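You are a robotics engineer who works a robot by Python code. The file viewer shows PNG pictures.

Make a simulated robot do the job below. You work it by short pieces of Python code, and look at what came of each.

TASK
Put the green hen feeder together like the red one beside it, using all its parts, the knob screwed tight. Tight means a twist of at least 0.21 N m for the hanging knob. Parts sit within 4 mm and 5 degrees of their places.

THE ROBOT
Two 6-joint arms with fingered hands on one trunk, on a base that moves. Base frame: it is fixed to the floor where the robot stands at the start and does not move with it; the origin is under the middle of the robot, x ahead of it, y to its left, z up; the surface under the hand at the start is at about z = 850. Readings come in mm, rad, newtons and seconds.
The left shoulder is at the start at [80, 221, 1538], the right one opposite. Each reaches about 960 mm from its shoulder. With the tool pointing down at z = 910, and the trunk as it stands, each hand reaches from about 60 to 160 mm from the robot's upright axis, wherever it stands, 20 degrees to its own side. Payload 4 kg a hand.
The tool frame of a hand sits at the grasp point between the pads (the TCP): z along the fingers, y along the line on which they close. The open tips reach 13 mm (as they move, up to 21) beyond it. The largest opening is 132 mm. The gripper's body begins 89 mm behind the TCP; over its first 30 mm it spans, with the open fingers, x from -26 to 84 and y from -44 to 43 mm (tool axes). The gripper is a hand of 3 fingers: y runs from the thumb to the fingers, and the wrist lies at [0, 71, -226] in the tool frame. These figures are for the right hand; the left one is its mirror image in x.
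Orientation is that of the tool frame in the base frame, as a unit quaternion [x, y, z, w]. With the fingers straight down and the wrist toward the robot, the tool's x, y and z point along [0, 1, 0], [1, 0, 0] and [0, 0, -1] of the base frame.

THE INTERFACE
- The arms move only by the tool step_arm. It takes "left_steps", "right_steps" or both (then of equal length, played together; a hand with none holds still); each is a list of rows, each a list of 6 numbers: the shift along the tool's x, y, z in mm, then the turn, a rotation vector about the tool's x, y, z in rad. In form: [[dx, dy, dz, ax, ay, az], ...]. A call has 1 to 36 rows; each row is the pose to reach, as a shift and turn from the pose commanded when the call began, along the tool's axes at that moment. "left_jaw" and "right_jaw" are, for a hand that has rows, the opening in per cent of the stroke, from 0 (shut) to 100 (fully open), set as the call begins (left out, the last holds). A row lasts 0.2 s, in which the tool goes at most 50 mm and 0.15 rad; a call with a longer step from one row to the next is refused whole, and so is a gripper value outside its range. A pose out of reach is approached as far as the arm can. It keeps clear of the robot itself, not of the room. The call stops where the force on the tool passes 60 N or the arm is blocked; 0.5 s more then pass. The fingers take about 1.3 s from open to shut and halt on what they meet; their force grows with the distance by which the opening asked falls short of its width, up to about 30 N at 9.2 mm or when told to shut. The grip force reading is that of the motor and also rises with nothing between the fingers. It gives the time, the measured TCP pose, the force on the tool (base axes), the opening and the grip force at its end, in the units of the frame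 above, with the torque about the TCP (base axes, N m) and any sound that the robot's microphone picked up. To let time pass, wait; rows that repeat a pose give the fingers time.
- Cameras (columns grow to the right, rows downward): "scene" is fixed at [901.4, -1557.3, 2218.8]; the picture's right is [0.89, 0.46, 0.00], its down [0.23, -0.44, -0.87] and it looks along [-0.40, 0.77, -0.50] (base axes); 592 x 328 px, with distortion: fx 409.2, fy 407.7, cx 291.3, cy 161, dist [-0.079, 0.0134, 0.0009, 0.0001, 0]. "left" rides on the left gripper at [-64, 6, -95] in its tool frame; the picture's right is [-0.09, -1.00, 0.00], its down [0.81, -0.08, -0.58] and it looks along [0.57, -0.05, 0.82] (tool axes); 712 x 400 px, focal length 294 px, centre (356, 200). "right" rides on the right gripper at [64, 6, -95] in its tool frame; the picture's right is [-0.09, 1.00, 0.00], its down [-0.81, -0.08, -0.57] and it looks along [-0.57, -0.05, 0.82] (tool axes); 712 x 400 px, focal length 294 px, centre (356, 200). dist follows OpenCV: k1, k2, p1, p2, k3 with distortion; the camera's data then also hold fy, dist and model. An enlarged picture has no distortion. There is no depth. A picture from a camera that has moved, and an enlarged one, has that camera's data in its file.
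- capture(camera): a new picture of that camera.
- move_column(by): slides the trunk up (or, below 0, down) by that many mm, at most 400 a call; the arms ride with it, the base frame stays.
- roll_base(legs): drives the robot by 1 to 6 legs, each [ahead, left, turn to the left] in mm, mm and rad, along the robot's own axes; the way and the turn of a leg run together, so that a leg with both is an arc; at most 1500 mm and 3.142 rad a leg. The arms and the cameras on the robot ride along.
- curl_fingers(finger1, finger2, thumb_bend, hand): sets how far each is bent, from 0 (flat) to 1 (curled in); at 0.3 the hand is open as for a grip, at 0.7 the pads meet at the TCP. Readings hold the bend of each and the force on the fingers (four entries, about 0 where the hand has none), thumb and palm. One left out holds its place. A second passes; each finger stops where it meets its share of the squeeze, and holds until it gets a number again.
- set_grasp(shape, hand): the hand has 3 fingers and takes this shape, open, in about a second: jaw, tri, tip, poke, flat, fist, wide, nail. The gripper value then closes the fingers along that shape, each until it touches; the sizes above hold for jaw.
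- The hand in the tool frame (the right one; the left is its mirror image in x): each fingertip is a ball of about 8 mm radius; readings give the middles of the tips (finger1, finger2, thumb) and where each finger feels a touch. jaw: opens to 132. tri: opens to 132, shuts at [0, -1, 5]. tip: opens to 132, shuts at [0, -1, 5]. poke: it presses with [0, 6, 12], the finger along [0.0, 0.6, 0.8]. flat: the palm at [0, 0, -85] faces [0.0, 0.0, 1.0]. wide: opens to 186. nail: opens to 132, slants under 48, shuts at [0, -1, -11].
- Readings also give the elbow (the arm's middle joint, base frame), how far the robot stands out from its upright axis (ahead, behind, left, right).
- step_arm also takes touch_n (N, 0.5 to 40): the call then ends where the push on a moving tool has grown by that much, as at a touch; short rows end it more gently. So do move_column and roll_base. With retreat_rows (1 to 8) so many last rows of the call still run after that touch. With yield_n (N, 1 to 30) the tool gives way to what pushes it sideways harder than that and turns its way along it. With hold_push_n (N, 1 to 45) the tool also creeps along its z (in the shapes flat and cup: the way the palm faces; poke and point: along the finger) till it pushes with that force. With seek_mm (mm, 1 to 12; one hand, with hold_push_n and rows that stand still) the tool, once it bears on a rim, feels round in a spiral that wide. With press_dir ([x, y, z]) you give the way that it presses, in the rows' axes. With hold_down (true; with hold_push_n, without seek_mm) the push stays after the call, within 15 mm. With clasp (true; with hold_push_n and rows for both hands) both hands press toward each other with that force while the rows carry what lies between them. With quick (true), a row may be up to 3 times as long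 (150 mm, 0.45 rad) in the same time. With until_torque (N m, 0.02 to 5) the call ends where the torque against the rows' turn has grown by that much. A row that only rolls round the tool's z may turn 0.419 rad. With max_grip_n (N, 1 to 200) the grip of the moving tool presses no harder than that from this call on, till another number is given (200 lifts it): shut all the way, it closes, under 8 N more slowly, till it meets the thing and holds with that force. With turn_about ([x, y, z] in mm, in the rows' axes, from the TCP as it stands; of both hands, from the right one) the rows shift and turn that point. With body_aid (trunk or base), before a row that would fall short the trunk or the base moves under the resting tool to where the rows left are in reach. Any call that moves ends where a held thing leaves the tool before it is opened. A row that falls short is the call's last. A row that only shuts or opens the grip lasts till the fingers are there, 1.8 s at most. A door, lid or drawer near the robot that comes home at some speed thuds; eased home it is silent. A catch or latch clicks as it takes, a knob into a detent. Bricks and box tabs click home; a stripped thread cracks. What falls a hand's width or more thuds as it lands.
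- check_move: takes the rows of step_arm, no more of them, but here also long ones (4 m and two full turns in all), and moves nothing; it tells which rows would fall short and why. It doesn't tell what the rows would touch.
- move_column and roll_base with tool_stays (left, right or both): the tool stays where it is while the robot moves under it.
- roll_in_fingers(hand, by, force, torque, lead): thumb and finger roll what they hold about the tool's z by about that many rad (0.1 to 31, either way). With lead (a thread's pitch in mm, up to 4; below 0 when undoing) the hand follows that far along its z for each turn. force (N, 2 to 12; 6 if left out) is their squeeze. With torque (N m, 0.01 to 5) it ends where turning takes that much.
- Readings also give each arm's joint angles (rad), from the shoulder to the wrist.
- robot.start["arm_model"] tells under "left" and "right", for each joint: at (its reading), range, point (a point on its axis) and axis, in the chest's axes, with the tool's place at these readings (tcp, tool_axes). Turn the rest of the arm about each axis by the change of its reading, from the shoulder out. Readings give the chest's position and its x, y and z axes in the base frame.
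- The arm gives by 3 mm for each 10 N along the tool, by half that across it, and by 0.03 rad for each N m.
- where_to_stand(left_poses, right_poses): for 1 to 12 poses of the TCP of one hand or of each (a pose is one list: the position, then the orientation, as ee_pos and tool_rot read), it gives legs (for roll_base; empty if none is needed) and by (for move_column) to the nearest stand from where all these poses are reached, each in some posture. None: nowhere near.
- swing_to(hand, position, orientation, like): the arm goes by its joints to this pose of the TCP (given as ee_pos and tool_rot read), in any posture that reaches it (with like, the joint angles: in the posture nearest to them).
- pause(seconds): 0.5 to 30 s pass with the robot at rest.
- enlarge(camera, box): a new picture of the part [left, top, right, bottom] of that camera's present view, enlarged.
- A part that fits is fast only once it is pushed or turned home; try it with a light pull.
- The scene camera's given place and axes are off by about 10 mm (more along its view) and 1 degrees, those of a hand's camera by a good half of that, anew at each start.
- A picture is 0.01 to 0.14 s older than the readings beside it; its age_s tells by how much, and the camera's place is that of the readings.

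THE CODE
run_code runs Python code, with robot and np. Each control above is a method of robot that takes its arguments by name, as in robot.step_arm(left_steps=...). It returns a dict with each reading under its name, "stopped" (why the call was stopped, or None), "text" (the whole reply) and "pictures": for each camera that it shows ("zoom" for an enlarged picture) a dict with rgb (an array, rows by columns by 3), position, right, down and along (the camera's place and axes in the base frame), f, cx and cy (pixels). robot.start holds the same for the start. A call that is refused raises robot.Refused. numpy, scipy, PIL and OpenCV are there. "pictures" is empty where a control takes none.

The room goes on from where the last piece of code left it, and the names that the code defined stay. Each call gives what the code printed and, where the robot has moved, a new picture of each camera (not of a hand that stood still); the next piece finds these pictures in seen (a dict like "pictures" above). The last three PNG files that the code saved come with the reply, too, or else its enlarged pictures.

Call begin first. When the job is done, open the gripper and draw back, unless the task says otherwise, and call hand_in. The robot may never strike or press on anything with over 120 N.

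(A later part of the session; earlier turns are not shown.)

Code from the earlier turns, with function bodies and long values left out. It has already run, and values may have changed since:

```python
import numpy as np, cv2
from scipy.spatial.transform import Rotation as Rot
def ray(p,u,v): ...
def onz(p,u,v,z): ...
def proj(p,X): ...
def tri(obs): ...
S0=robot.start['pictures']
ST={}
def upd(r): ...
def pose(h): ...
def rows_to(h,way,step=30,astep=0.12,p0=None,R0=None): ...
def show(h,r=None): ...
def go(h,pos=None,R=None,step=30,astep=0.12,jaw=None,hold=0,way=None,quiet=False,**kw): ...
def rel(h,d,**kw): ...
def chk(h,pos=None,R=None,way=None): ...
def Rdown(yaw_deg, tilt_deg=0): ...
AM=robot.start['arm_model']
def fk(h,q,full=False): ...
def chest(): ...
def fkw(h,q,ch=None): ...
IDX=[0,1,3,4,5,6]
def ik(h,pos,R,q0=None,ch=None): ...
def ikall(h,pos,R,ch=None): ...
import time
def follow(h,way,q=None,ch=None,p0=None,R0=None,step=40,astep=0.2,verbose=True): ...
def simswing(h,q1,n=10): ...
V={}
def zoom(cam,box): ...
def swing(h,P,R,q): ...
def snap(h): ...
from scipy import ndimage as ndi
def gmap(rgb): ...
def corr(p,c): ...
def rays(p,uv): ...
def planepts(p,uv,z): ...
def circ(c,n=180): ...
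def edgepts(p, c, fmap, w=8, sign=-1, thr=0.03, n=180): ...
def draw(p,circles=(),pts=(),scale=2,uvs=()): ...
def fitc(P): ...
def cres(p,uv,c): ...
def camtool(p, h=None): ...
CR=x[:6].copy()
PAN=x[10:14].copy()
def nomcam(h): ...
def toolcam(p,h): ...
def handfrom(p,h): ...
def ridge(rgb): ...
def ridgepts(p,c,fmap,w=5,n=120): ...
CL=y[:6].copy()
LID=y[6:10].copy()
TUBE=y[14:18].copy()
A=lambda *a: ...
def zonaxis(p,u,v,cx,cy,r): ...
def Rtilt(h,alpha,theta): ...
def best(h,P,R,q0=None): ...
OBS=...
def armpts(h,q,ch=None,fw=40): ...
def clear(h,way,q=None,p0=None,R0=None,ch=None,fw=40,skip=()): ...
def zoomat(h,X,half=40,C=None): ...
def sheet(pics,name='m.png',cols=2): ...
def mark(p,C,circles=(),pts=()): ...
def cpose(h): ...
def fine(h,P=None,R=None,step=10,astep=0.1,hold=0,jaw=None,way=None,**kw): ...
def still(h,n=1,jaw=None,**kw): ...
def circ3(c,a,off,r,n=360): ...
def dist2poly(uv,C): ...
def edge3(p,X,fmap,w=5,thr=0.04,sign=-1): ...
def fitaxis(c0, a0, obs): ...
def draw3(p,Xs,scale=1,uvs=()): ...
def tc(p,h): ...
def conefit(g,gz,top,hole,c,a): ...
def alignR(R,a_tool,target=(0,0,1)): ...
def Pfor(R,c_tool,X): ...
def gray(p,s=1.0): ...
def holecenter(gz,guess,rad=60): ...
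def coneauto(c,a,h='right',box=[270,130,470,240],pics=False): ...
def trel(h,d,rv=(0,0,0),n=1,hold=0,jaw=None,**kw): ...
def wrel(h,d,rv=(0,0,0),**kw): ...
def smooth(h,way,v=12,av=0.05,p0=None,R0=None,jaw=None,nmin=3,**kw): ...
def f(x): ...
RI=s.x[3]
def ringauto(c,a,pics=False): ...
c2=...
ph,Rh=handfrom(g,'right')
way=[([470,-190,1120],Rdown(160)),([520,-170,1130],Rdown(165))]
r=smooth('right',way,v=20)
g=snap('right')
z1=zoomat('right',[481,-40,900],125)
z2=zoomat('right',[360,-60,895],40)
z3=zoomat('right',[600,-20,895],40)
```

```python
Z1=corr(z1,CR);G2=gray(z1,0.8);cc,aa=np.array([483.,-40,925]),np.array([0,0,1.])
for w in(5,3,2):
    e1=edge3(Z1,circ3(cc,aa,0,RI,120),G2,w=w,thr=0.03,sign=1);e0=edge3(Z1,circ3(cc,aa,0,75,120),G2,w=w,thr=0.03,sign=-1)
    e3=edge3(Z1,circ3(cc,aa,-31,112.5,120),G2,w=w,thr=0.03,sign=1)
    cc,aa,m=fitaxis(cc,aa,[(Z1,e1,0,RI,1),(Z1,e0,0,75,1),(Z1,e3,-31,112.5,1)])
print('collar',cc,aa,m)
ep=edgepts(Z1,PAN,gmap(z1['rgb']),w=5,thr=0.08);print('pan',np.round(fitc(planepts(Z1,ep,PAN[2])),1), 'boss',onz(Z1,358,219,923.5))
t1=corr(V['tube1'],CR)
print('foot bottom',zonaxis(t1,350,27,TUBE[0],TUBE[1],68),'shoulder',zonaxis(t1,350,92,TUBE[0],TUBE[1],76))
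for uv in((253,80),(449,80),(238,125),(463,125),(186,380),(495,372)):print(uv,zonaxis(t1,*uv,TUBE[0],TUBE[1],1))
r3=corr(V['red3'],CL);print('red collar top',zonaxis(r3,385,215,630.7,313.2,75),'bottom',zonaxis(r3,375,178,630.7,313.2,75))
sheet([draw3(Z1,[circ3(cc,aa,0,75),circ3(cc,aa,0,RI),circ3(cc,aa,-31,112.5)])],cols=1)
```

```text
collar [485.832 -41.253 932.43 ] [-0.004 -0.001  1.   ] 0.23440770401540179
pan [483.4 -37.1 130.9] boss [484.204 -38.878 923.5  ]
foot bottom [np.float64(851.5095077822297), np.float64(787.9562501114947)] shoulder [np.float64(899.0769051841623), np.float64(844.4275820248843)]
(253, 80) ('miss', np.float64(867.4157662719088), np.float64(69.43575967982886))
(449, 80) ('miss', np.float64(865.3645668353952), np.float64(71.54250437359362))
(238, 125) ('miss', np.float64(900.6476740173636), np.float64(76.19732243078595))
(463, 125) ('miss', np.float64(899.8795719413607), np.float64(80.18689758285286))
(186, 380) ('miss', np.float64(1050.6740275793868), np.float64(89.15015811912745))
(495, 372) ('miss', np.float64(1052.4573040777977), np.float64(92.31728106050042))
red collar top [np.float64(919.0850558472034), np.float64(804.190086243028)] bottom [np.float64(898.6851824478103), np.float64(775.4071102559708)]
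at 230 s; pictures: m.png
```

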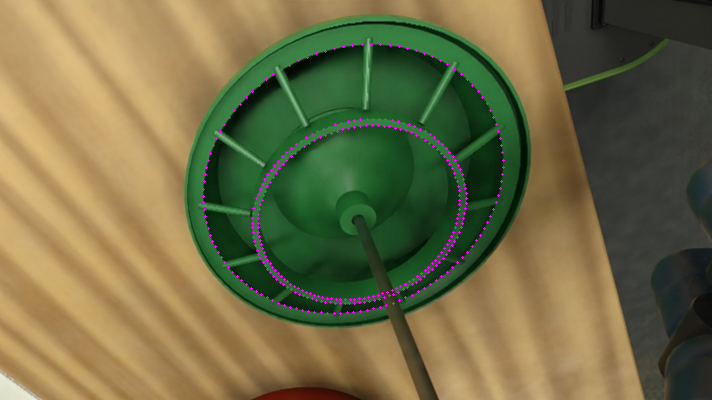

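```python
def _rot(a,t):
    K=np.array([[0,-a[2],a[1]],[a[2],0,-a[0]],[-a[1],a[0],0]]);return np.eye(3)+np.sin(t)*K+(1-np.cos(t))*K@K
_M={h:dict(ax=[np.array(a)/(np.linalg.norm(a) or 1) for a in AM[h]['axis']],pt=np.array(AM[h]['point']),at=np.array(AM[h]['at']),tcp=np.array(AM[h]['tcp']),A=Rot.from_matrix(np.array(AM[h]['tool_axes']).T).as_matrix(),rg=np.array(AM[h]['range'])) for h in('left','right')}
def fkj(h,q):
    m=_M[h];R=np.eye(3);t=np.zeros(3);ax=[];pt=[]
    for i in IDX:
        a=m['ax'][i];p=m['pt'][i];ax.append(R@a);pt.append(R@p+t);Ri=_rot(a,q[i]-m['at'][i]);t=t+R@(p-Ri@p);R=R@Ri
    P=R@m['tcp']+t;ax=np.array(ax);J=np.vstack([np.cross(ax,P-np.array(pt)).T/200,ax.T]);return P,R@m['A'],J
def ik(h,pos,R,q0=None,ch=None):
    c,C=ch or chest();P=C.T@(np.array(pos,float)-c);A_=C.T@R.as_matrix();rg=_M[h]['rg']
    q=np.array(ST[h+'_joint angles'] if q0 is None else q0,float)
    for it in range(40):
        p,a,J=fkj(h,q);e=np.r_[(P-p)/200,cv2.Rodrigues(A_@a.T)[0].ravel()]
        if np.linalg.norm(e)<1e-4:break
        dq=J.T@np.linalg.solve(J@J.T+1e-3*np.eye(6),e);dq*=min(1,0.5/np.abs(dq).max())
        q[IDX]+=dq;q=np.clip(q,rg[:,0],rg[:,1]);q[3]=max(q[3],0.24)
    return q,np.linalg.norm(e)*200,float(np.min(np.minimum(q-rg[:,0],rg[:,1]-q)[IDX]))
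def Rshake(h,alpha,theta):
    if h=='right': return Rdown(alpha-90)*Rot.from_euler('y',theta,degrees=True)
    return Rdown(alpha+90)*Rot.from_euler('y',-theta,degrees=True)
print(Rshake('right',0,45).as_matrix().T,Rshake('left',0,45).as_matrix().T)
def tubeposes(cx,cy,zt,alpha,theta,depth=20,rw=88):
    o={}
    for h,sg in(('left',1),('right',-1)):
        R=Rshake(h,alpha,theta);d=np.array([-np.sin(np.radians(alpha)),np.cos(np.radians(alpha)),0])*sg
        o[h]=(np.array([cx,cy,zt-depth])+d*rw-R.apply([0,0,4.5]),R)
    return o
def chest_at(x,y,hd,z):
    C=Rot.from_euler('z',hd,degrees=True).as_matrix();return np.array([x,y,z])+C@np.array([6,-1,0]),C
t0=time.time()
for (bx,by,hd) in((-86,123,13.6),(-110,200,13.6),(-60,40,20),(-140,110,13.6)):
  for zc in(1460,1540):
    ch=chest_at(bx,by,hd,zc)
    for th in(45,):
        out=[]
        for (cx,cy,zt,al) in((527,578,1050,36),(400,250,1355,13),(483,-38,1355,-12),(483,-38,1079,-12)):
            for h,(P,R) in tubeposes(cx,cy,zt,al,th).items():
                q,e,m=ik(h,P,R,[0,0.4,0,1.6,0.7,-1.2,1.5],ch);out.append((round(m,2) if e<1 else -round(e)))
        print(bx,by,hd,zc,th,out)
print(time.time()-t0)
```

```text
[[ 0.707  0.     0.707]
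 [ 0.    -1.     0.   ]
 [ 0.707  0.    -0.707]] [[-0.707  0.    -0.707]
 [ 0.     1.     0.   ]
 [ 0.707 -0.    -0.707]]
-86 123 13.6 1460 45 [0.75, 0.91, -34, -33, 0.25, -38, 0.83, 0.23]
-86 123 13.6 1540 45 [0.91, 0.55, -11, -8, 0.4, -17, 1.0, 0.42]
-110 200 13.6 1460 45 [0.75, 0.9, -16, -37, 0.39, -26, 0.95, 0.37]
-110 200 13.6 1540 45 [0.94, 0.84, 0.06, -14, 0.53, 0.04, 1.06, 0.55]
-60 40 20 1460 45 [0.7, 0.77, -32, -31, 0.16, -82, 0.72, 0.1]
-60 40 20 1540 45 [0.85, -63, 0.02, -2, 0.3, -93, 0.89, 0.31]
-140 110 13.6 1460 45 [0.82, 0.36, -7, -4, 0.32, -19, 0.84, 0.35]
-140 110 13.6 1540 45 [0.98, -236, 0.14, 0.14, 0.45, 0.1, 1.01, 0.54]
0.6938672065734863
at 230 s; pictures: none, as the robot has not moved
```

```python
res=[]
for bx,by in((-110,200),(-150,200),(-190,190),(-150,140),(-170,260)):
  for zc in(1520,1575):
    ch=chest_at(bx,by,13.6,zc)
    for th in(45,55,65):
      for a1,a2 in((25,0),(25,-12),(13.6,13.6),(13.6,0)):
        out=[]
        for (cx,cy,zt,al) in((527,578,1050,a1),(527,578,1250,a1),(420,270,1355,(a1+a2)/2),(483,-38,1355,a2),(483,-38,1079,a2)):
            for h,(P,R) in tubeposes(cx,cy,zt,al,th).items():
                q,e,m=ik(h,P,R,[0,0.4,0,1.6,0.7,-1.2,1.5],ch);out.append((round(min(m,q[3]-0.4),2) if e<1 else -round(e)))
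        res.append((min(out),bx,by,zc,th,a1,a2,[float(o) for o in out]))
res.sort(reverse=True)
for r_ in res[:14]:print(r_)
```

```text
(0.19, -190, 190, 1520, 55, 25, 0, [0.89, 0.27, 0.7, 0.86, 0.29, 0.2, 0.78, 0.19, 0.77, 0.58])
(0.17, -190, 190, 1520, 65, 25, 0, [0.87, 0.25, 0.83, 0.91, 0.25, 0.17, 0.9, 0.34, 0.75, 0.68])
(0.17, -190, 190, 1520, 65, 13.6, 13.6, [0.69, 0.38, 0.72, 0.98, 0.25, 0.17, 0.91, 0.21, 0.54, 0.43])
(0.16, -190, 190, 1520, 55, 25, -12, [0.89, 0.27, 0.7, 0.86, 0.33, 0.16, 0.74, 0.26, 0.7, 0.69])
(0.16, -190, 190, 1520, 55, 13.6, 0, [0.72, 0.42, 0.58, 0.95, 0.33, 0.16, 0.78, 0.19, 0.77, 0.58])
(0.15, -170, 260, 1575, 55, 25, 0, [0.9, 0.44, 0.76, 0.94, 0.31, 0.15, 0.93, 0.17, 0.4, 0.51])
(0.14, -150, 140, 1520, 55, 25, 0, [0.94, 0.25, 0.62, 0.85, 0.16, 0.14, 0.66, 0.18, 1.05, 0.63])
(0.14, -170, 260, 1575, 65, 25, 0, [0.85, 0.38, 0.76, 1.07, 0.3, 0.14, 0.9, 0.3, 0.32, 0.57])
(0.14, -170, 260, 1575, 45, 25, -12, [0.9, 0.41, 0.66, 0.79, 0.39, 0.15, 0.77, 0.14, 0.29, 0.6])
(0.13, -150, 200, 1575, 45, 25, -12, [0.88, 0.24, 0.59, 0.88, 0.3, 0.13, 0.65, 0.15, 0.65, 0.69])
(0.13, -190, 190, 1520, 65, 13.6, 0, [0.69, 0.38, 0.72, 0.98, 0.28, 0.13, 0.9, 0.34, 0.75, 0.68])
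(0.12, -150, 200, 1575, 55, 25, 0, [0.88, 0.29, 0.75, 0.96, 0.21, 0.12, 0.85, 0.2, 0.72, 0.58])
(0.12, -190, 190, 1520, 65, 25, -12, [0.87, 0.25, 0.83, 0.91, 0.29, 0.12, 0.9, 0.22, 0.69, 0.73])
(0.11, -150, 200, 1575, 65, 25, 0, [0.82, 0.21, 0.78, 0.99, 0.2, 0.11, 0.84, 0.33, 0.67, 0.65])
at 230 s; pictures: none, as the robot has not moved
```

```python
sc=S0['scene']
for n_,uv in (('counter foot near',(95,285)),('counter foot',(138,240)),('shelf2 foot',(172,190)),('shelf2 far',(232,130)),('robot base rear',(232,300))):print(n_,onz(sc,*uv,0).round())
print('sacks',onz(sc,358,135,800).round(),onz(sc,358,135,600).round(),tri([(sc,359,128),(sc,359,128)]) if 0 else '')
upd(robot.set_grasp(shape='jaw',hand='right'));upd(robot.set_grasp(shape='jaw',hand='left'))
r=upd(robot.move_column(by=70));show('right',r);show('left');print(ST['chest position'],ST['stands out'],ST['left_elbow'],ST['right_elbow'])
```

```text
counter foot near [-1314.  -384.     0.]
counter foot [-1404.   134.     0.]
shelf2 foot [-1661.   838.     0.]
shelf2 far [-1921.  2241.     0.]
robot base rear [-359.  -21.    0.]
sacks [  30. 1254.  800.] [ -92. 1650.  600.] 
right pos [ 520.1 -170.4 1199.1] z [ 0.001 -0.002 -1.   ] y [-0.965  0.261 -0.002] F [-0.3, 0.1, -0.4] T [0.02, 0.03, -0.03] w 131.5 g 0.1 stop None
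left pos [ 339.4  719.6 1214. ] z [ 0.     0.008 -1.   ] y [-0.084 -0.996 -0.008] F [1.3, 0.8, 0.1] T [0.0, 0.03, 0.02] w 131.2 g 0.1 stop None
[3.1, 2.4, 1529.9] [606.0, 290.0, 807.0, 302.0] [191.8, 410.7, 1227.1] [214.1, -194.1, 1180.0]
at 233 s; pictures: scene, right, left
```

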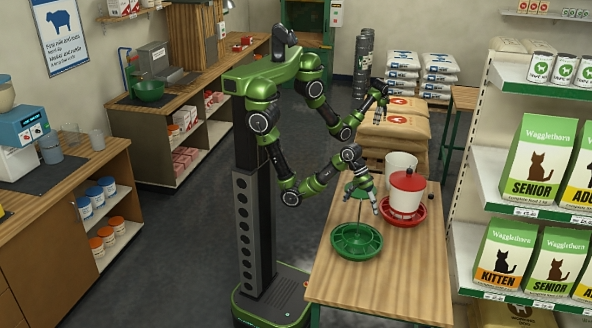

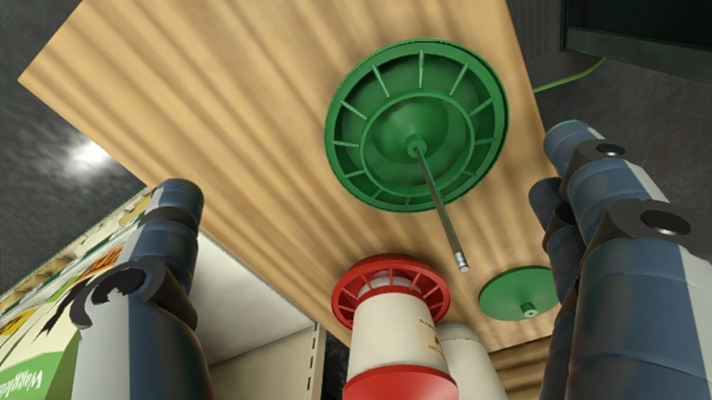

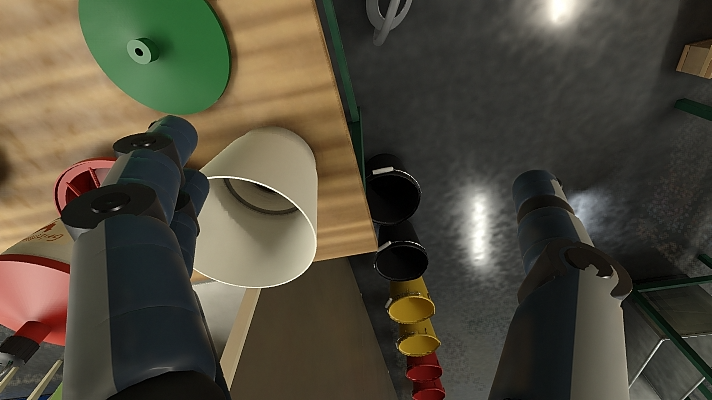

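```python
r=upd(robot.roll_base(legs=[[-190,0,0],[0,195,0],[10,0,0.234]]));show('right',r);show('left');print(ST['robot x, y, heading'],ST['chest position'],ST['chest axes'])
```

```text
right pos [ 366.9  156.1 1200. ] z [-0.001 -0.001 -1.   ] y [-1.     0.023  0.001] F [-0.1, 1.1, -0.3] T [0.02, 0.01, -0.02] w 131.5 g 0.0 stop None
left pos [ -21.7  976.9 1215.4] z [-0.003  0.008 -1.   ] y [ 0.156 -0.988 -0.008] F [0.2, 0.3, 0.3] T [-0.02, 0.03, -0.01] w 131.2 g 0.0 stop None
[-180.8, 198.1, 0.24] [-177.6, 200.2, 1529.7] [[0.9711, 0.2388, -0.002], [-0.2388, 0.9711, -0.0008], [0.0017, 0.0013, 1.0]]
at 238 s; pictures: scene, right, left
```

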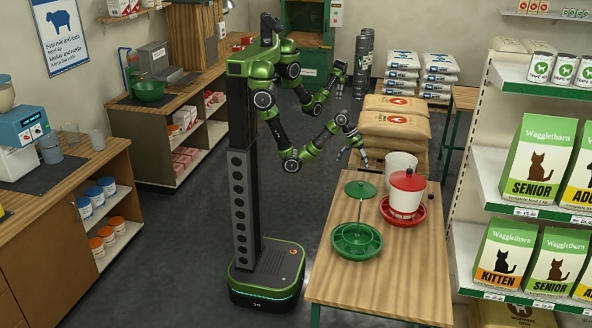

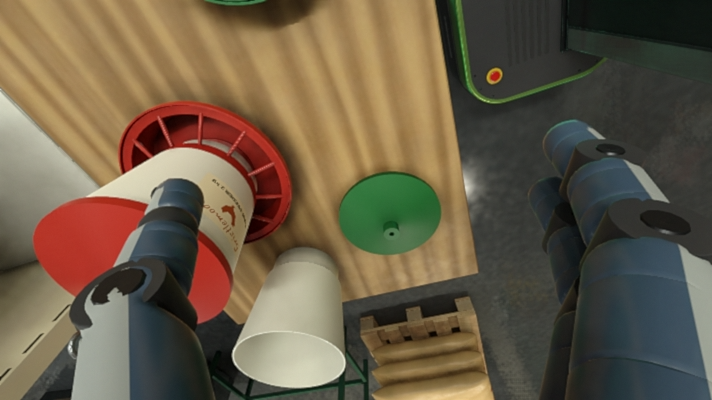

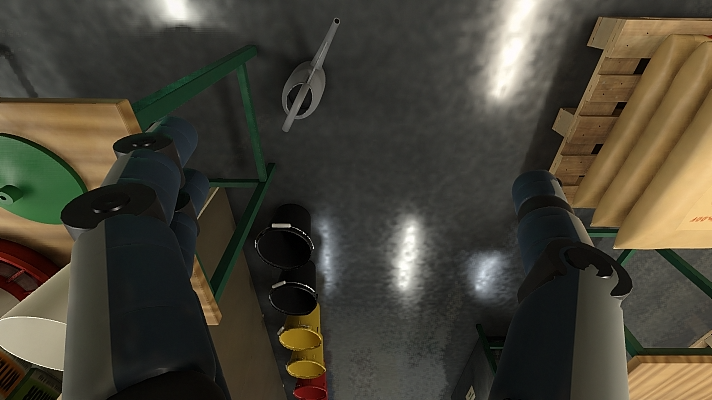

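```python
g=snap('right')
sheet([draw(corr(g,CR),[LID,TUBE,[630.7,313.2,897,131]],pts=[[339,445.3,902.3]],scale=2)],cols=1)
OBS.pop('ring');OBS['collar']=(484,-39,78,926)
def swingclear(h,q1,n=20):
    q0=np.array(ST[h+'_joint angles']);res={};oh='left' if h=='right' else 'right';O=armpts(oh,np.array(ST[oh+'_joint angles']),None,70);zmin=1e9;tr=[]
    for s in np.linspace(0,1,n+1):
        q=q0+(q1-q0)*s;X=armpts(h,q,None,70);P,A_,_=fkw(h,q);X=np.vstack([X,[*(P+A_@[0,75,0]),15],[*(P+A_@[0,-75,0]),15]]);tr.append(P.round(0))
        for k,(cx,cy,r,zt) in OBS.items():
            dr=np.hypot(X[:,0]-cx,X[:,1]-cy)-r;dz=X[:,2]-zt
            res[k]=min(res.get(k,1e9),(np.where((dr>0)&(dz>0),np.hypot(dr,dz),np.maximum(dr,dz))-X[:,3]).min())
        d=np.linalg.norm(X[:,None,:3]-O[None,:,:3],axis=2)-X[:,None,3]-O[None,:,3];res['otherarm']=min(res.get('otherarm',1e9),d.min())
    print({k:int(v) for k,v in res.items() if v<200});print(np.array(tr)[::4])
TG={'right':([380,130,1260],Rshake('right',20,55)),'left':([330,720,1230],Rshake('left',22,55))}
QS={}
for h,(P,R) in TG.items():
    q,e,m=ik(h,P,R,[0,0.4,0,1.6,0.7,-1.2,1.5]);print(h,ST[h+'_joint angles'],q,e,m);QS[h]=q;swingclear(h,q)
```

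```text
right [-0.18, 0.267, 0.0, 2.217, -0.288, -1.824, -2.868] [ 0.247 -0.018  0.     2.45   0.97  -1.668  1.353] 0.0010835076393662707 0.11596970211382285
{'rod': 157, 'red': 151}
[[ 361.  154. 1201.]
 [ 363.  226. 1220.]
 [ 389.  248. 1278.]
 [ 420.  212. 1318.]
 [ 424.  156. 1305.]
 [ 380.  130. 1260.]]
left [1.037, 0.534, 0.0, 1.82, -0.286, -1.693, -2.826] [ 0.536  0.217  0.     2.038  0.986 -1.592  1.191] 0.0002345337491846152 0.4155377076808855
{'tube': 186}
[[ -26.  975. 1216.]
 [ 134.  940. 1224.]
 [ 244.  900. 1270.]
 [ 298.  866. 1299.]
 [ 323.  818. 1279.]
 [ 330.  720. 1230.]]
at 238 s; pictures: m.png
```

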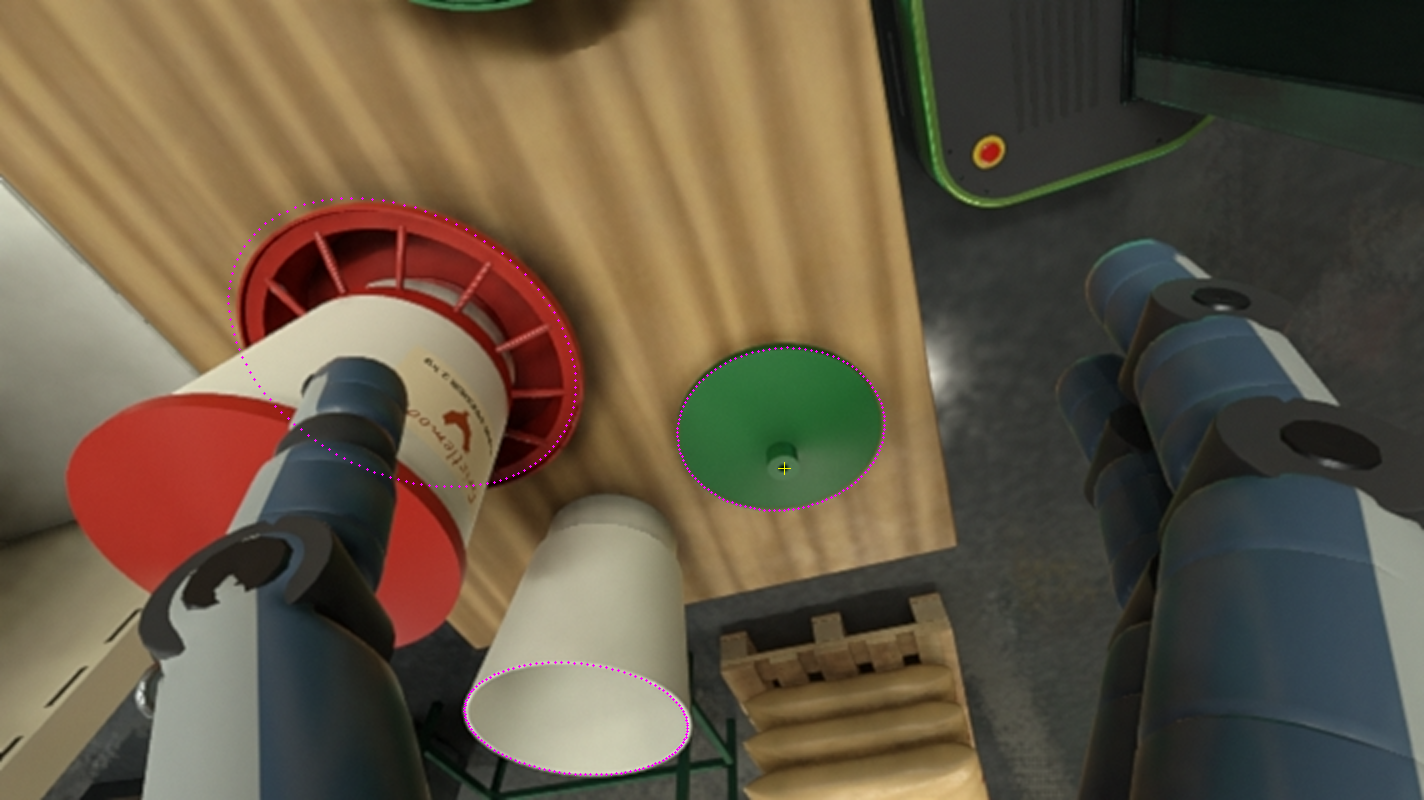

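```python
OBS['red']=(625,315,100,1110);OBS['redpan']=(625,315,131,900);OBS['redknob']=(625,315,18,1180)
for h in('left','right'):swing(h,*TG[h],QS[h])
```

```text
Traceback (most recent call last):
  File "code76", line 3, in <module>
    for h in('left','right'):swing(h,*TG[h],QS[h])
                             ~~~~~^^^^^^^^^^^^^^^^
  File "code12", line 3, in swing
    r=upd(robot.swing_to(hand=h,position=[float(x) for x in P],orientation=R.as_quat().tolist(),like=[float(x) for x in q]));show(h,r);print(ST[h+'_joint angles']);return r
          ~~~~~~~~~~~~~~^^^^^^^^^^^^^^^^^^^^^^^^^^^^^^^^^^^^^^^^^^^^^^^^^^^^^^^^^^^^^^^^^^^^^^^^^^^^^^^^^^^^^^^^^^^^^^^^^^^
Refused: it found no way there; nothing moved
at 238 s; pictures: scene
```

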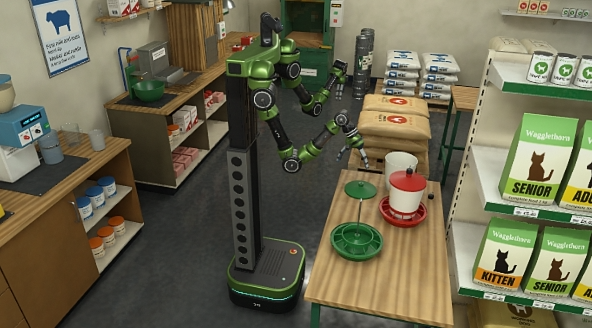

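```python
def jointrows(h,qs,n=34):
    q0=np.array(ST[h+'_joint angles']);Q=[q0]+[np.array(q,float) for q in qs]
    fine_=[Q[i]+(Q[i+1]-Q[i])*s for i in range(len(Q)-1) for s in np.linspace(0,1,41)[1:]]
    P0,A0,_=fkw(h,q0);R0=Rot.from_matrix(A0);rows=[];Pl,Rl=P0,R0
    for k,q in enumerate(fine_):
        P,A_,_=fkw(h,q);R=Rot.from_matrix(A_)
        if max(np.linalg.norm(P-Pl)/32,(Rl.inv()*R).magnitude()/0.12*1.0)>0.6 or k==len(fine_)-1:
            rows.append([float(x) for x in np.r_[R0.inv().apply(P-P0),(R0.inv()*R).as_rotvec()]]);Pl,Rl=P,R
    return rows
q0=np.array(ST['left_joint angles']);qm=(q0+QS['left'])/2
rows=jointrows('left',[qm]);print(len(rows));print(robot.check_move(left_steps=rows)['text'])
```

```text
20
every row is in reach
left fingertips at the last pose, as now bent (base frame): [[305.0, 857.0, 1353.0], [301.0, 880.0, 1360.0], [268.0, 904.0, 1215.0]]
at 238 s; pictures: scene
```

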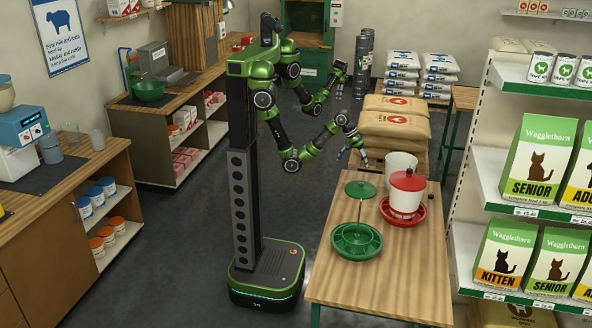

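```python
def jgo(h,qs,check=True):
    rows=jointrows(h,qs);t=robot.check_move(**{h+'_steps':rows})['text']
    if 'every row' not in t: print(t);return None
    r=upd(robot.step_arm(**{h+'_steps':rows}));show(h,r);print(ST[h+'_joint angles']);return r
r=jgo('left',[qm])
r=jgo('left',[QS['left']])
```

```text
left pos [ 281.8  884.8 1287. ] z [ 0.959  0.214 -0.183] y [ 0.233 -0.239  0.943] F [1.0, -0.6, -0.2] T [0.04, -0.01, 0.02] w 131.2 g 0.1 stop None
[0.787, 0.375, 0.0, 1.93, 0.347, -1.642, -0.822]
left pos [ 336.2  721.2 1229.8] z [ 0.76   0.299 -0.577] y [-0.371  0.929 -0.006] F [1.0, -0.1, -0.1] T [0.01, -0.04, -0.01] w 131.2 g 0.1 stop None
[0.538, 0.223, 0.0, 2.037, 0.991, -1.599, 1.199]
at 248 s; pictures: scene, left
```

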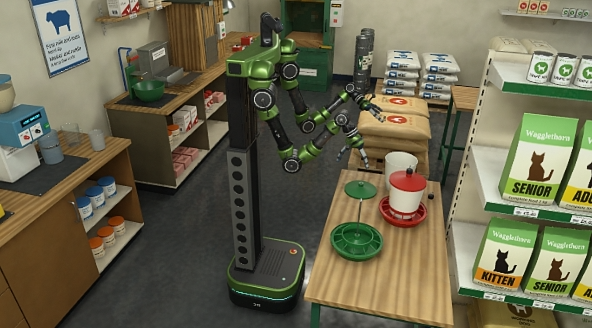

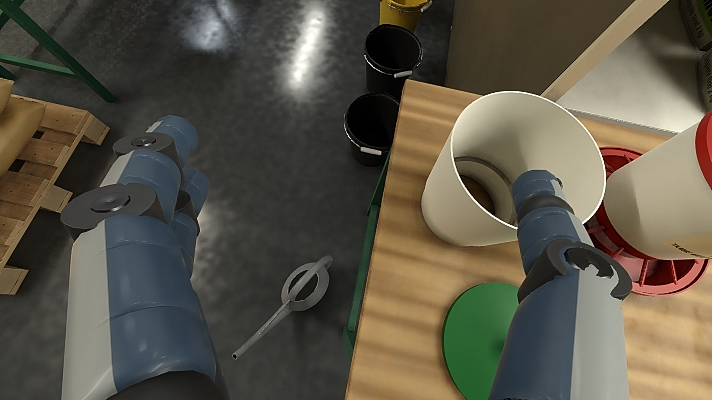

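```python
q0=np.array(ST['right_joint angles']);qm=(q0+QS['right'])/2
r=jgo('right',[qm])
if r is not None and not r['stopped']: r=jgo('right',[QS['right']])
TH=55;AL=22
above=tubeposes(527,578,1050+70,AL,TH);at=tubeposes(527,578,1050,AL,TH)
WL=[above['left']];WR=[([420,380,1230],above['right'][1]),above['right']]
clear('left',WL+[at['left']]);clear('right',WR+[at['right']])
```

```text
right pos [ 411.   237.7 1302. ] z [ 0.547  0.823 -0.154] y [-0.168  0.288  0.943] F [-1.2, 0.2, -1.2] T [0.01, -0.01, 0.05] w 131.5 g 0.0 stop None
[0.033, 0.124, 0.0, 2.334, 0.34, -1.745, -0.754]
right pos [ 386.1  131.5 1258.7] z [ 0.767  0.282 -0.576] y [ 0.344 -0.939 -0.001] F [1.2, -0.3, 0.2] T [-0.01, 0.0, -0.02] w 131.5 g 0.0 stop None
[0.248, -0.014, 0.0, 2.445, 0.97, -1.669, 1.353]
q [ 0.22  0.34  0.    1.26  0.99 -0.98  0.81] margin 0.49 err 0.0 {'tube': -19}
q [-0.42  0.64  0.    0.78  0.96 -0.58  0.87] margin 0.15 err 0.0 {'red': 21, 'tube': -19}
at 257 s; pictures: scene, right
```

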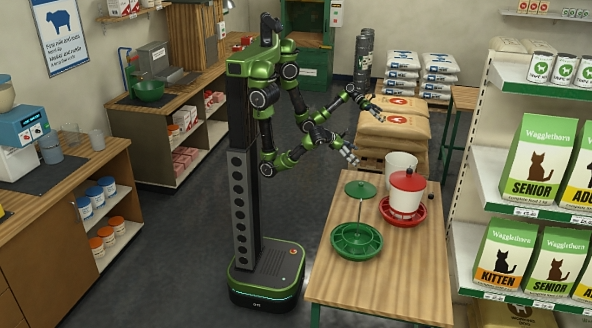

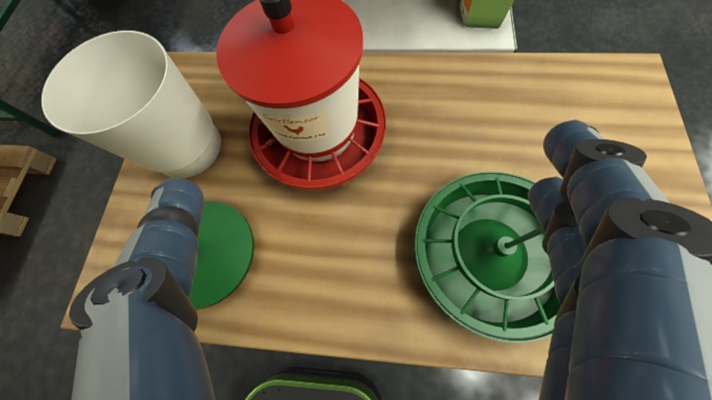

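```python
def tubeposes(cx,cy,zt,alpha,theta,depth=22,rw=88,roll=5):
    o={};f=np.array([np.cos(np.radians(alpha)),np.sin(np.radians(alpha)),0])
    for h,sg in(('left',1),('right',-1)):
        R=Rot.from_rotvec(-sg*np.radians(roll)*f)*Rshake(h,alpha,theta);d=np.array([-f[1],f[0],0])*sg
        o[h]=(np.array([cx,cy,zt-depth])+d*rw-R.apply([0,-0.5,4.5]),R)
    return o
above=tubeposes(527,578,1050+70,AL,TH);at=tubeposes(527,578,1050,AL,TH)
print([at[h][1].apply([0,1,0]) for h in at])
WL=[above['left']];WR=[([420,380,1230],above['right'][1]),above['right']]
clear('left',WL+[at['left']]);clear('right',WR+[at['right']])
chk('right',way=WR+[at['right']]);chk('left',way=WL+[at['left']])
smooth('left',WL,v=20,jaw=32);smooth('right',WR,v=20,jaw=32)
gl,gr=snap('left'),snap('right')
sheet([mark(gl,CL,circles=[TUBE]),mark(gr,CR,circles=[TUBE])])
```

```text
[array([-0.373,  0.924, -0.087]), array([ 0.373, -0.924, -0.087])]
q [ 0.24  0.34  0.    1.23  1.09 -0.98  0.77] margin 0.48 err 0.0 {'tube': -17}
q [-0.4   0.64  0.    0.75  1.13 -0.58  0.77] margin 0.16 err 0.0 {'red': 18, 'tube': -17}
every row is in reach
right fingertips at the last pose, as now bent (base frame): [[594.0, 429.0, 1030.0], [581.0, 425.0, 1010.0], [531.0, 565.0, 1033.0]]
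every row is in reach
left fingertips at the last pose, as now bent (base frame): [[472.0, 733.0, 1031.0], [460.0, 726.0, 1011.0], [522.0, 591.0, 1035.0]]
left pos [ 489.5  659.9 1101.4] z [ 0.777  0.263 -0.572] y [-0.376  0.923 -0.086] F [0.1, -0.1, -0.5] T [0.04, -0.01, 0.01] w 42.3 g 0.1 stop None
right pos [ 556.8  493.7 1100. ] z [ 0.744  0.352 -0.568] y [ 0.372 -0.924 -0.085] F [0.3, -0.2, -0.1] T [-0.01, -0.01, -0.04] w 41.4 g 0.1 stop None
at 266 s; pictures: scene, right, left, m.png
```

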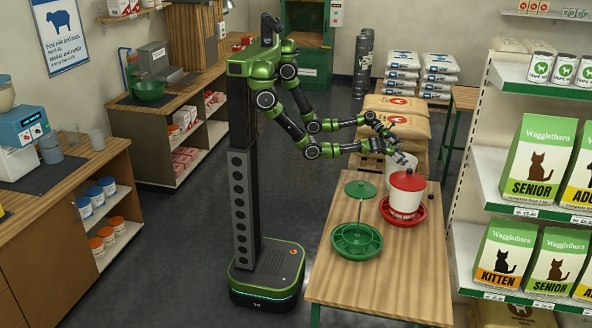

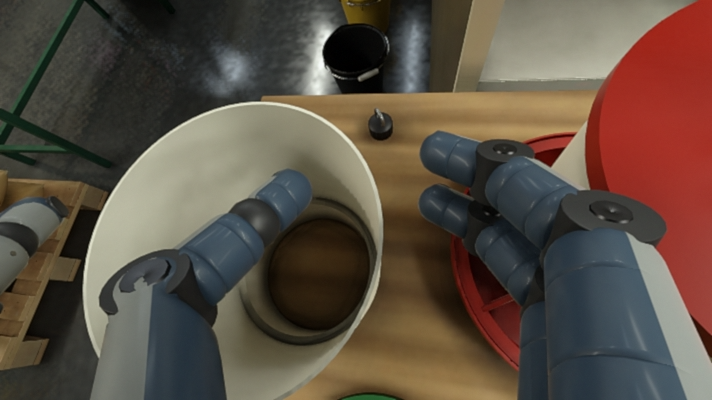

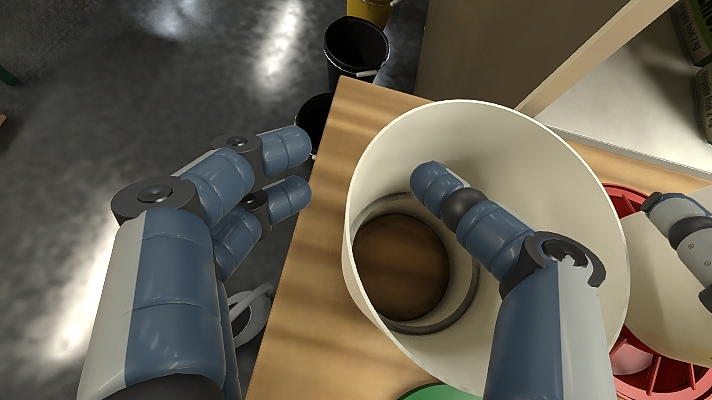

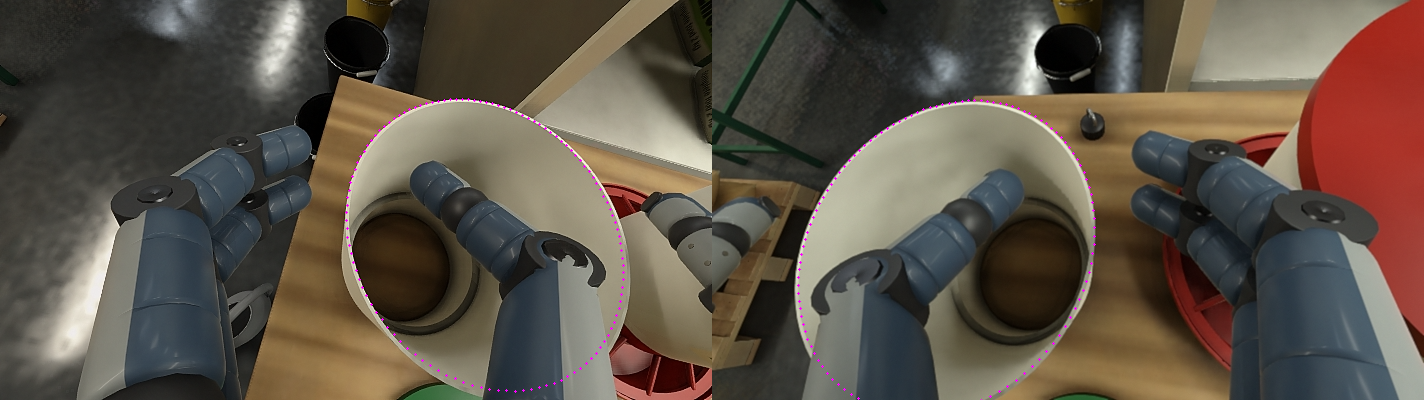

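```python
Gr=corr(gr,CR);pr,Rr_=handfrom(gr,'right')
for uv in((588,130),(600,90),(590,165),(640,35)):
    X=onz(Gr,*uv,1075);print(X.round(),Rr_.inv().apply(X-(pr-[0,0,70])).round())
def both(dl,dr=None,n=5,hold=0,ease=False,jaw=None,**kw):
    dr=dl if dr is None else dr;a={}
    w=np.minimum(1,np.minimum(np.arange(1,n+1),np.arange(n,0,-1))/3.0) if ease else np.ones(n);s=np.cumsum(w)/w.sum()
    for h,d in(('left',dl),('right',dr)):
        v=pose(h)[1].inv().apply(d);rows=[[float(x) for x in np.r_[v*t,0,0,0]] for t in s];a[h+'_steps']=rows+[rows[-1]]*hold
        if jaw is not None:a[h+'_jaw']=jaw
    r=upd(robot.step_arm(**a,**kw));rep(r);return r
def rep(r):
    for h in('left','right'):print(' ',h,ST[h+'_ee_pos'],'F',r.get(h+'_mean force',ST[h+'_wrist_force']),'T',ST[h+'_ft_torque'],'w',ST[h+'_gripper_width'],'ff',ST[h+'_finger forces'])
    if r['stopped'] or r.get('heard'):print('STOP',r['stopped'],r.get('heard'))
r=both([0,0,-70],n=14,touch_n=3)
gl,gr=snap('left'),snap('right')
```

```text
[ 619.  413. 1075.] [61. 95. -6.]
[ 642.  411. 1075.] [ 73. 106.  10.]
[ 602.  411. 1075.] [ 51.  91. -20.]
[ 679.  397. 1075.] [ 92. 133.  32.]
  left [491.5, 661.1, 1030.1] F [-0.4, 0.1, 0.7] T [0.03, 0.0, 0.02] w 42.3 ff [0.0, 0.0, 0.0, 0.1, 0.1, 0.1]
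  right [556.9, 495.7, 1029.9] F [0.0, 0.4, -0.7] T [-0.01, 0.0, -0.01] w 41.4 ff [0.0, 0.1, 0.0, 0.0, 0.0, 0.1]
at 269 s; pictures: scene, right, left
```

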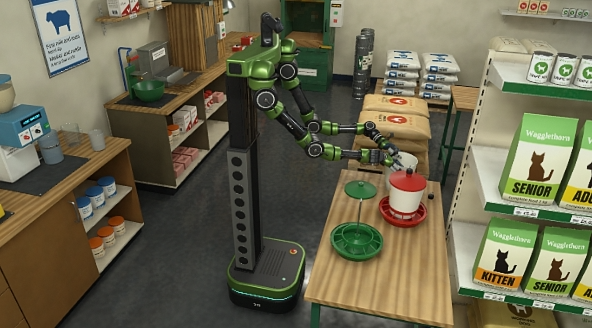

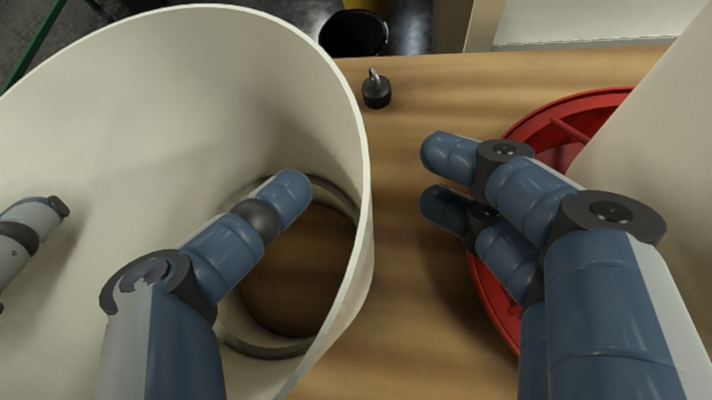

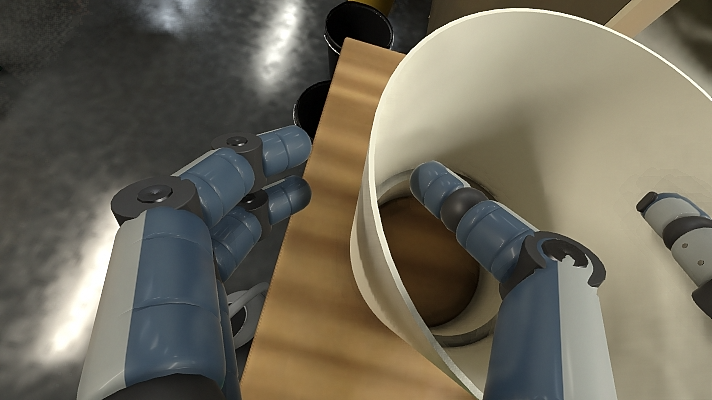

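```python
def ridge3(p,X,fmap,w=5):
    uv=proj(p,X);t=np.roll(uv,-1,0)-np.roll(uv,1,0);nn=np.c_[t[:,1],-t[:,0]];nn/=np.linalg.norm(nn,axis=1)[:,None]
    s=np.arange(-w,w+.01,.25);out=[];H,W=fmap.shape
    dep=(X-p['position'])@p['along']
    for a,b,d in zip(uv,nn,dep):
        P=a+s[:,None]*b
        if d<20 or P[:,0].min()<1 or P[:,0].max()>W-2 or P[:,1].min()<1 or P[:,1].max()>H-2: continue
        v=ndi.map_coordinates(fmap,[P[:,1]-.5,P[:,0]-.5],order=1);sg=max(3,4*0.45*2*p['f']/d);g=-ndi.gaussian_filter1d(v,sg,order=2,mode='nearest')*sg*sg;i=g.argmax()
        if g[i]>0.012 and 2<i<len(s)-3 and v[i]>0.55: out.append(P[i])
    return np.array(out).reshape(-1,2)
def rimfit(h,c=None,a=None,g=None):
    g=g or snap(h);T=tc(g,h);ph,Rh=handfrom(g,h)
    if c is None:c=Rh.inv().apply(TUBE[:3]-ph);a=Rh.inv().apply([0,0,1])
    rd=ridge(g['rgb'])
    for w in(16,9,6):
        e=ridge3(T,circ3(c,a,0,90.5,160),rd,w);c,a,m=fitaxis(c,a,[(T,e,0,90.5,1)])
    # wall point nearest pinch
    d=np.array([0,0,4.5])-c;depth=-d@a;rad=d+depth*a;rr=np.linalg.norm(rad)
    print(h,'c',c.round(1),'world',(ph+Rh.apply(c)).round(1),'axis',Rh.apply(a).round(3),'depth',round(depth,1),'pinch r',round(rr,1),'wall r',round(90.5-depth*0.087,1),round(m,2),len(e))
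    return c,a,draw3(T,[circ3(c,a,0,90.5)],uvs=[e])
cl,al_,i1=rimfit('left');cr,ar_,i2=rimfit('right');sheet([i1,i2])
```

```text
left c [-11.7 -91.6  -8.2] world [ 524.8  577.9 1053. ] axis [0.    0.001 1.   ] depth 24.6 pinch r 89.9 wall r 88.4 0.03 78
right c [ 12.3 -88.8  -5.6] world [ 525.5  577.1 1050. ] axis [-0.003 -0.002  1.   ] depth 23.2 pinch r 87.2 wall r 88.5 0.03 69
at 269 s; pictures: m.png
```

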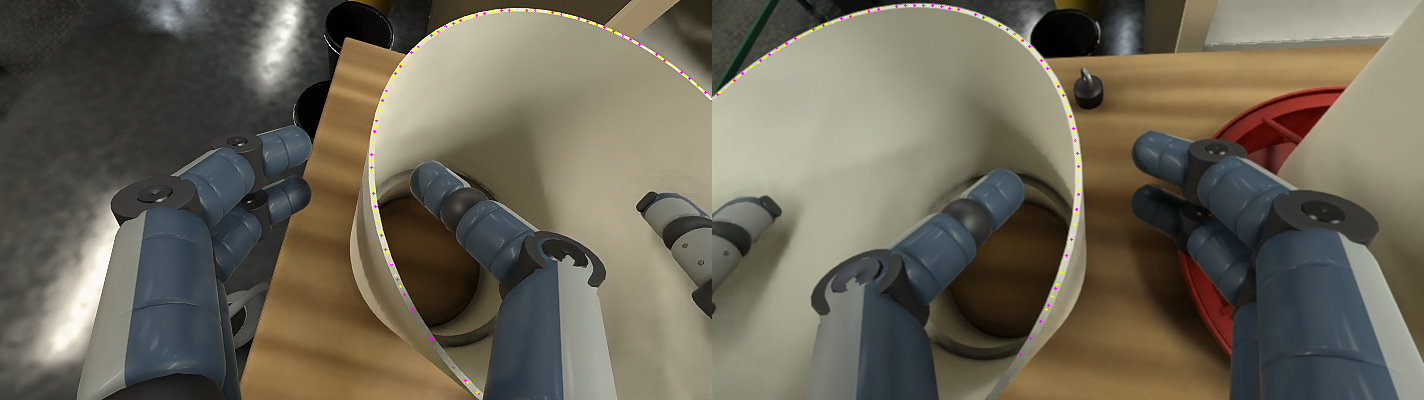

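```python
r=upd(robot.step_arm(left_steps=[[0,-1.2,0,0,0,0]]*3,right_steps=[[0,1.6,0,0,0,0]]*3,left_jaw=9,right_jaw=9));rep(r)
r=both([0,0,0],n=5,jaw=0,max_grip_n=15)
print(ST['left_fingertips'],ST['right_fingertips'],ST.get('left_touch'),ST.get('right_touch'))
r=both([0,0,8],n=3,hold=4)
cl,al_,i1=rimfit('left',cl,al_);cr,ar_,i2=rimfit('right',cr,ar_)
r=upd(robot.pause(seconds=3));rep(r)
cl,al_,i1=rimfit('left',cl,al_);cr,ar_,i2=rimfit('right',cr,ar_)
```

```text
left [491.8, 658.7, 1029.2] F [0.62, 0.31, -0.3] T [0.01, 0.0, 0.04] w 12.5 ff [0.0, 0.0, 0.0, 0.1, 3.9, 0.0]
  right [558.8, 492.6, 1029.0] F [-0.03, 0.44, 0.22] T [0.02, -0.01, 0.04] w 12.6 ff [0.1, 0.1, 0.1, 0.1, 3.9, 0.1]
  left [491.9, 658.9, 1029.3] F [0.77, -2.13, 0.0] T [-0.02, -0.02, 0.0] w 5.8 ff [4.8, 4.0, 0.0, 0.0, 11.5, 0.1]
  right [558.7, 492.9, 1028.8] F [-0.87, 1.91, 0.06] T [-0.01, -0.05, -0.03] w 6.6 ff [4.7, 4.3, 0.0, 0.0, 11.7, 0.1]
[[-12.8, 6.5, 4.6], [12.4, 6.3, 2.8], [0.6, -8.6, 2.1]] [[12.1, 6.2, 3.7], [-12.3, 6.0, 2.5], [-0.4, -9.5, 1.6]] [[-11.0, 1.2, 3.1], [10.9, -0.3, 3.5], [-0.3, -1.3, 1.4]] [[10.9, 0.4, 2.9], [-12.1, 0.8, 2.6], [0.4, -3.4, 1.7]]
  left [491.9, 658.9, 1036.1] F [1.28, -3.1, -1.19] T [-0.01, 0.01, 0.0] w 5.8 ff [4.7, 3.9, 0.1, 0.0, 11.9, 0.0]
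  right [556.5, 494.4, 1038.5] F [-1.02, 3.0, -0.65] T [-0.05, 0.0, 0.01] w 6.5 ff [4.6, 4.1, 0.0, 0.0, 11.9, 0.1]
left c [-11.6 -89.4  -9.4] world [ 523.8  576.9 1059.6] axis [0.004 0.006 1.   ] depth 24.8 pinch r 87.7 wall r 88.3 0.01 75
right c [ 12.1 -90.1  -6.8] world [ 524.5  577.9 1057. ] axis [0.001 0.001 1.   ] depth 24.0 pinch r 88.4 wall r 88.4 0.04 71
  left [491.9, 658.9, 1036.1] F [1.27, -3.04, -1.02] T [-0.01, 0.0, 0.04] w 5.3 ff [5.0, 3.7, 0.0, 0.0, 11.8, 0.0]
  right [556.5, 494.3, 1038.5] F [-1.37, 3.22, -1.11] T [-0.03, -0.03, 0.03] w 6.5 ff [4.7, 4.1, 0.0, 0.1, 12.0, 0.0]
left c [-11.5 -89.3  -9.7] world [ 523.6  576.8 1059.8] axis [-0.002  0.004  1.   ] depth 25.0 pinch r 87.7 wall r 88.3 0.03 76
right c [ 12.  -90.1  -7. ] world [ 524.2  577.8 1057. ] axis [-0.005 -0.001  1.   ] depth 24.2 pinch r 88.3 wall r 88.4 0.03 69
at 277 s; pictures: scene, right, left
```

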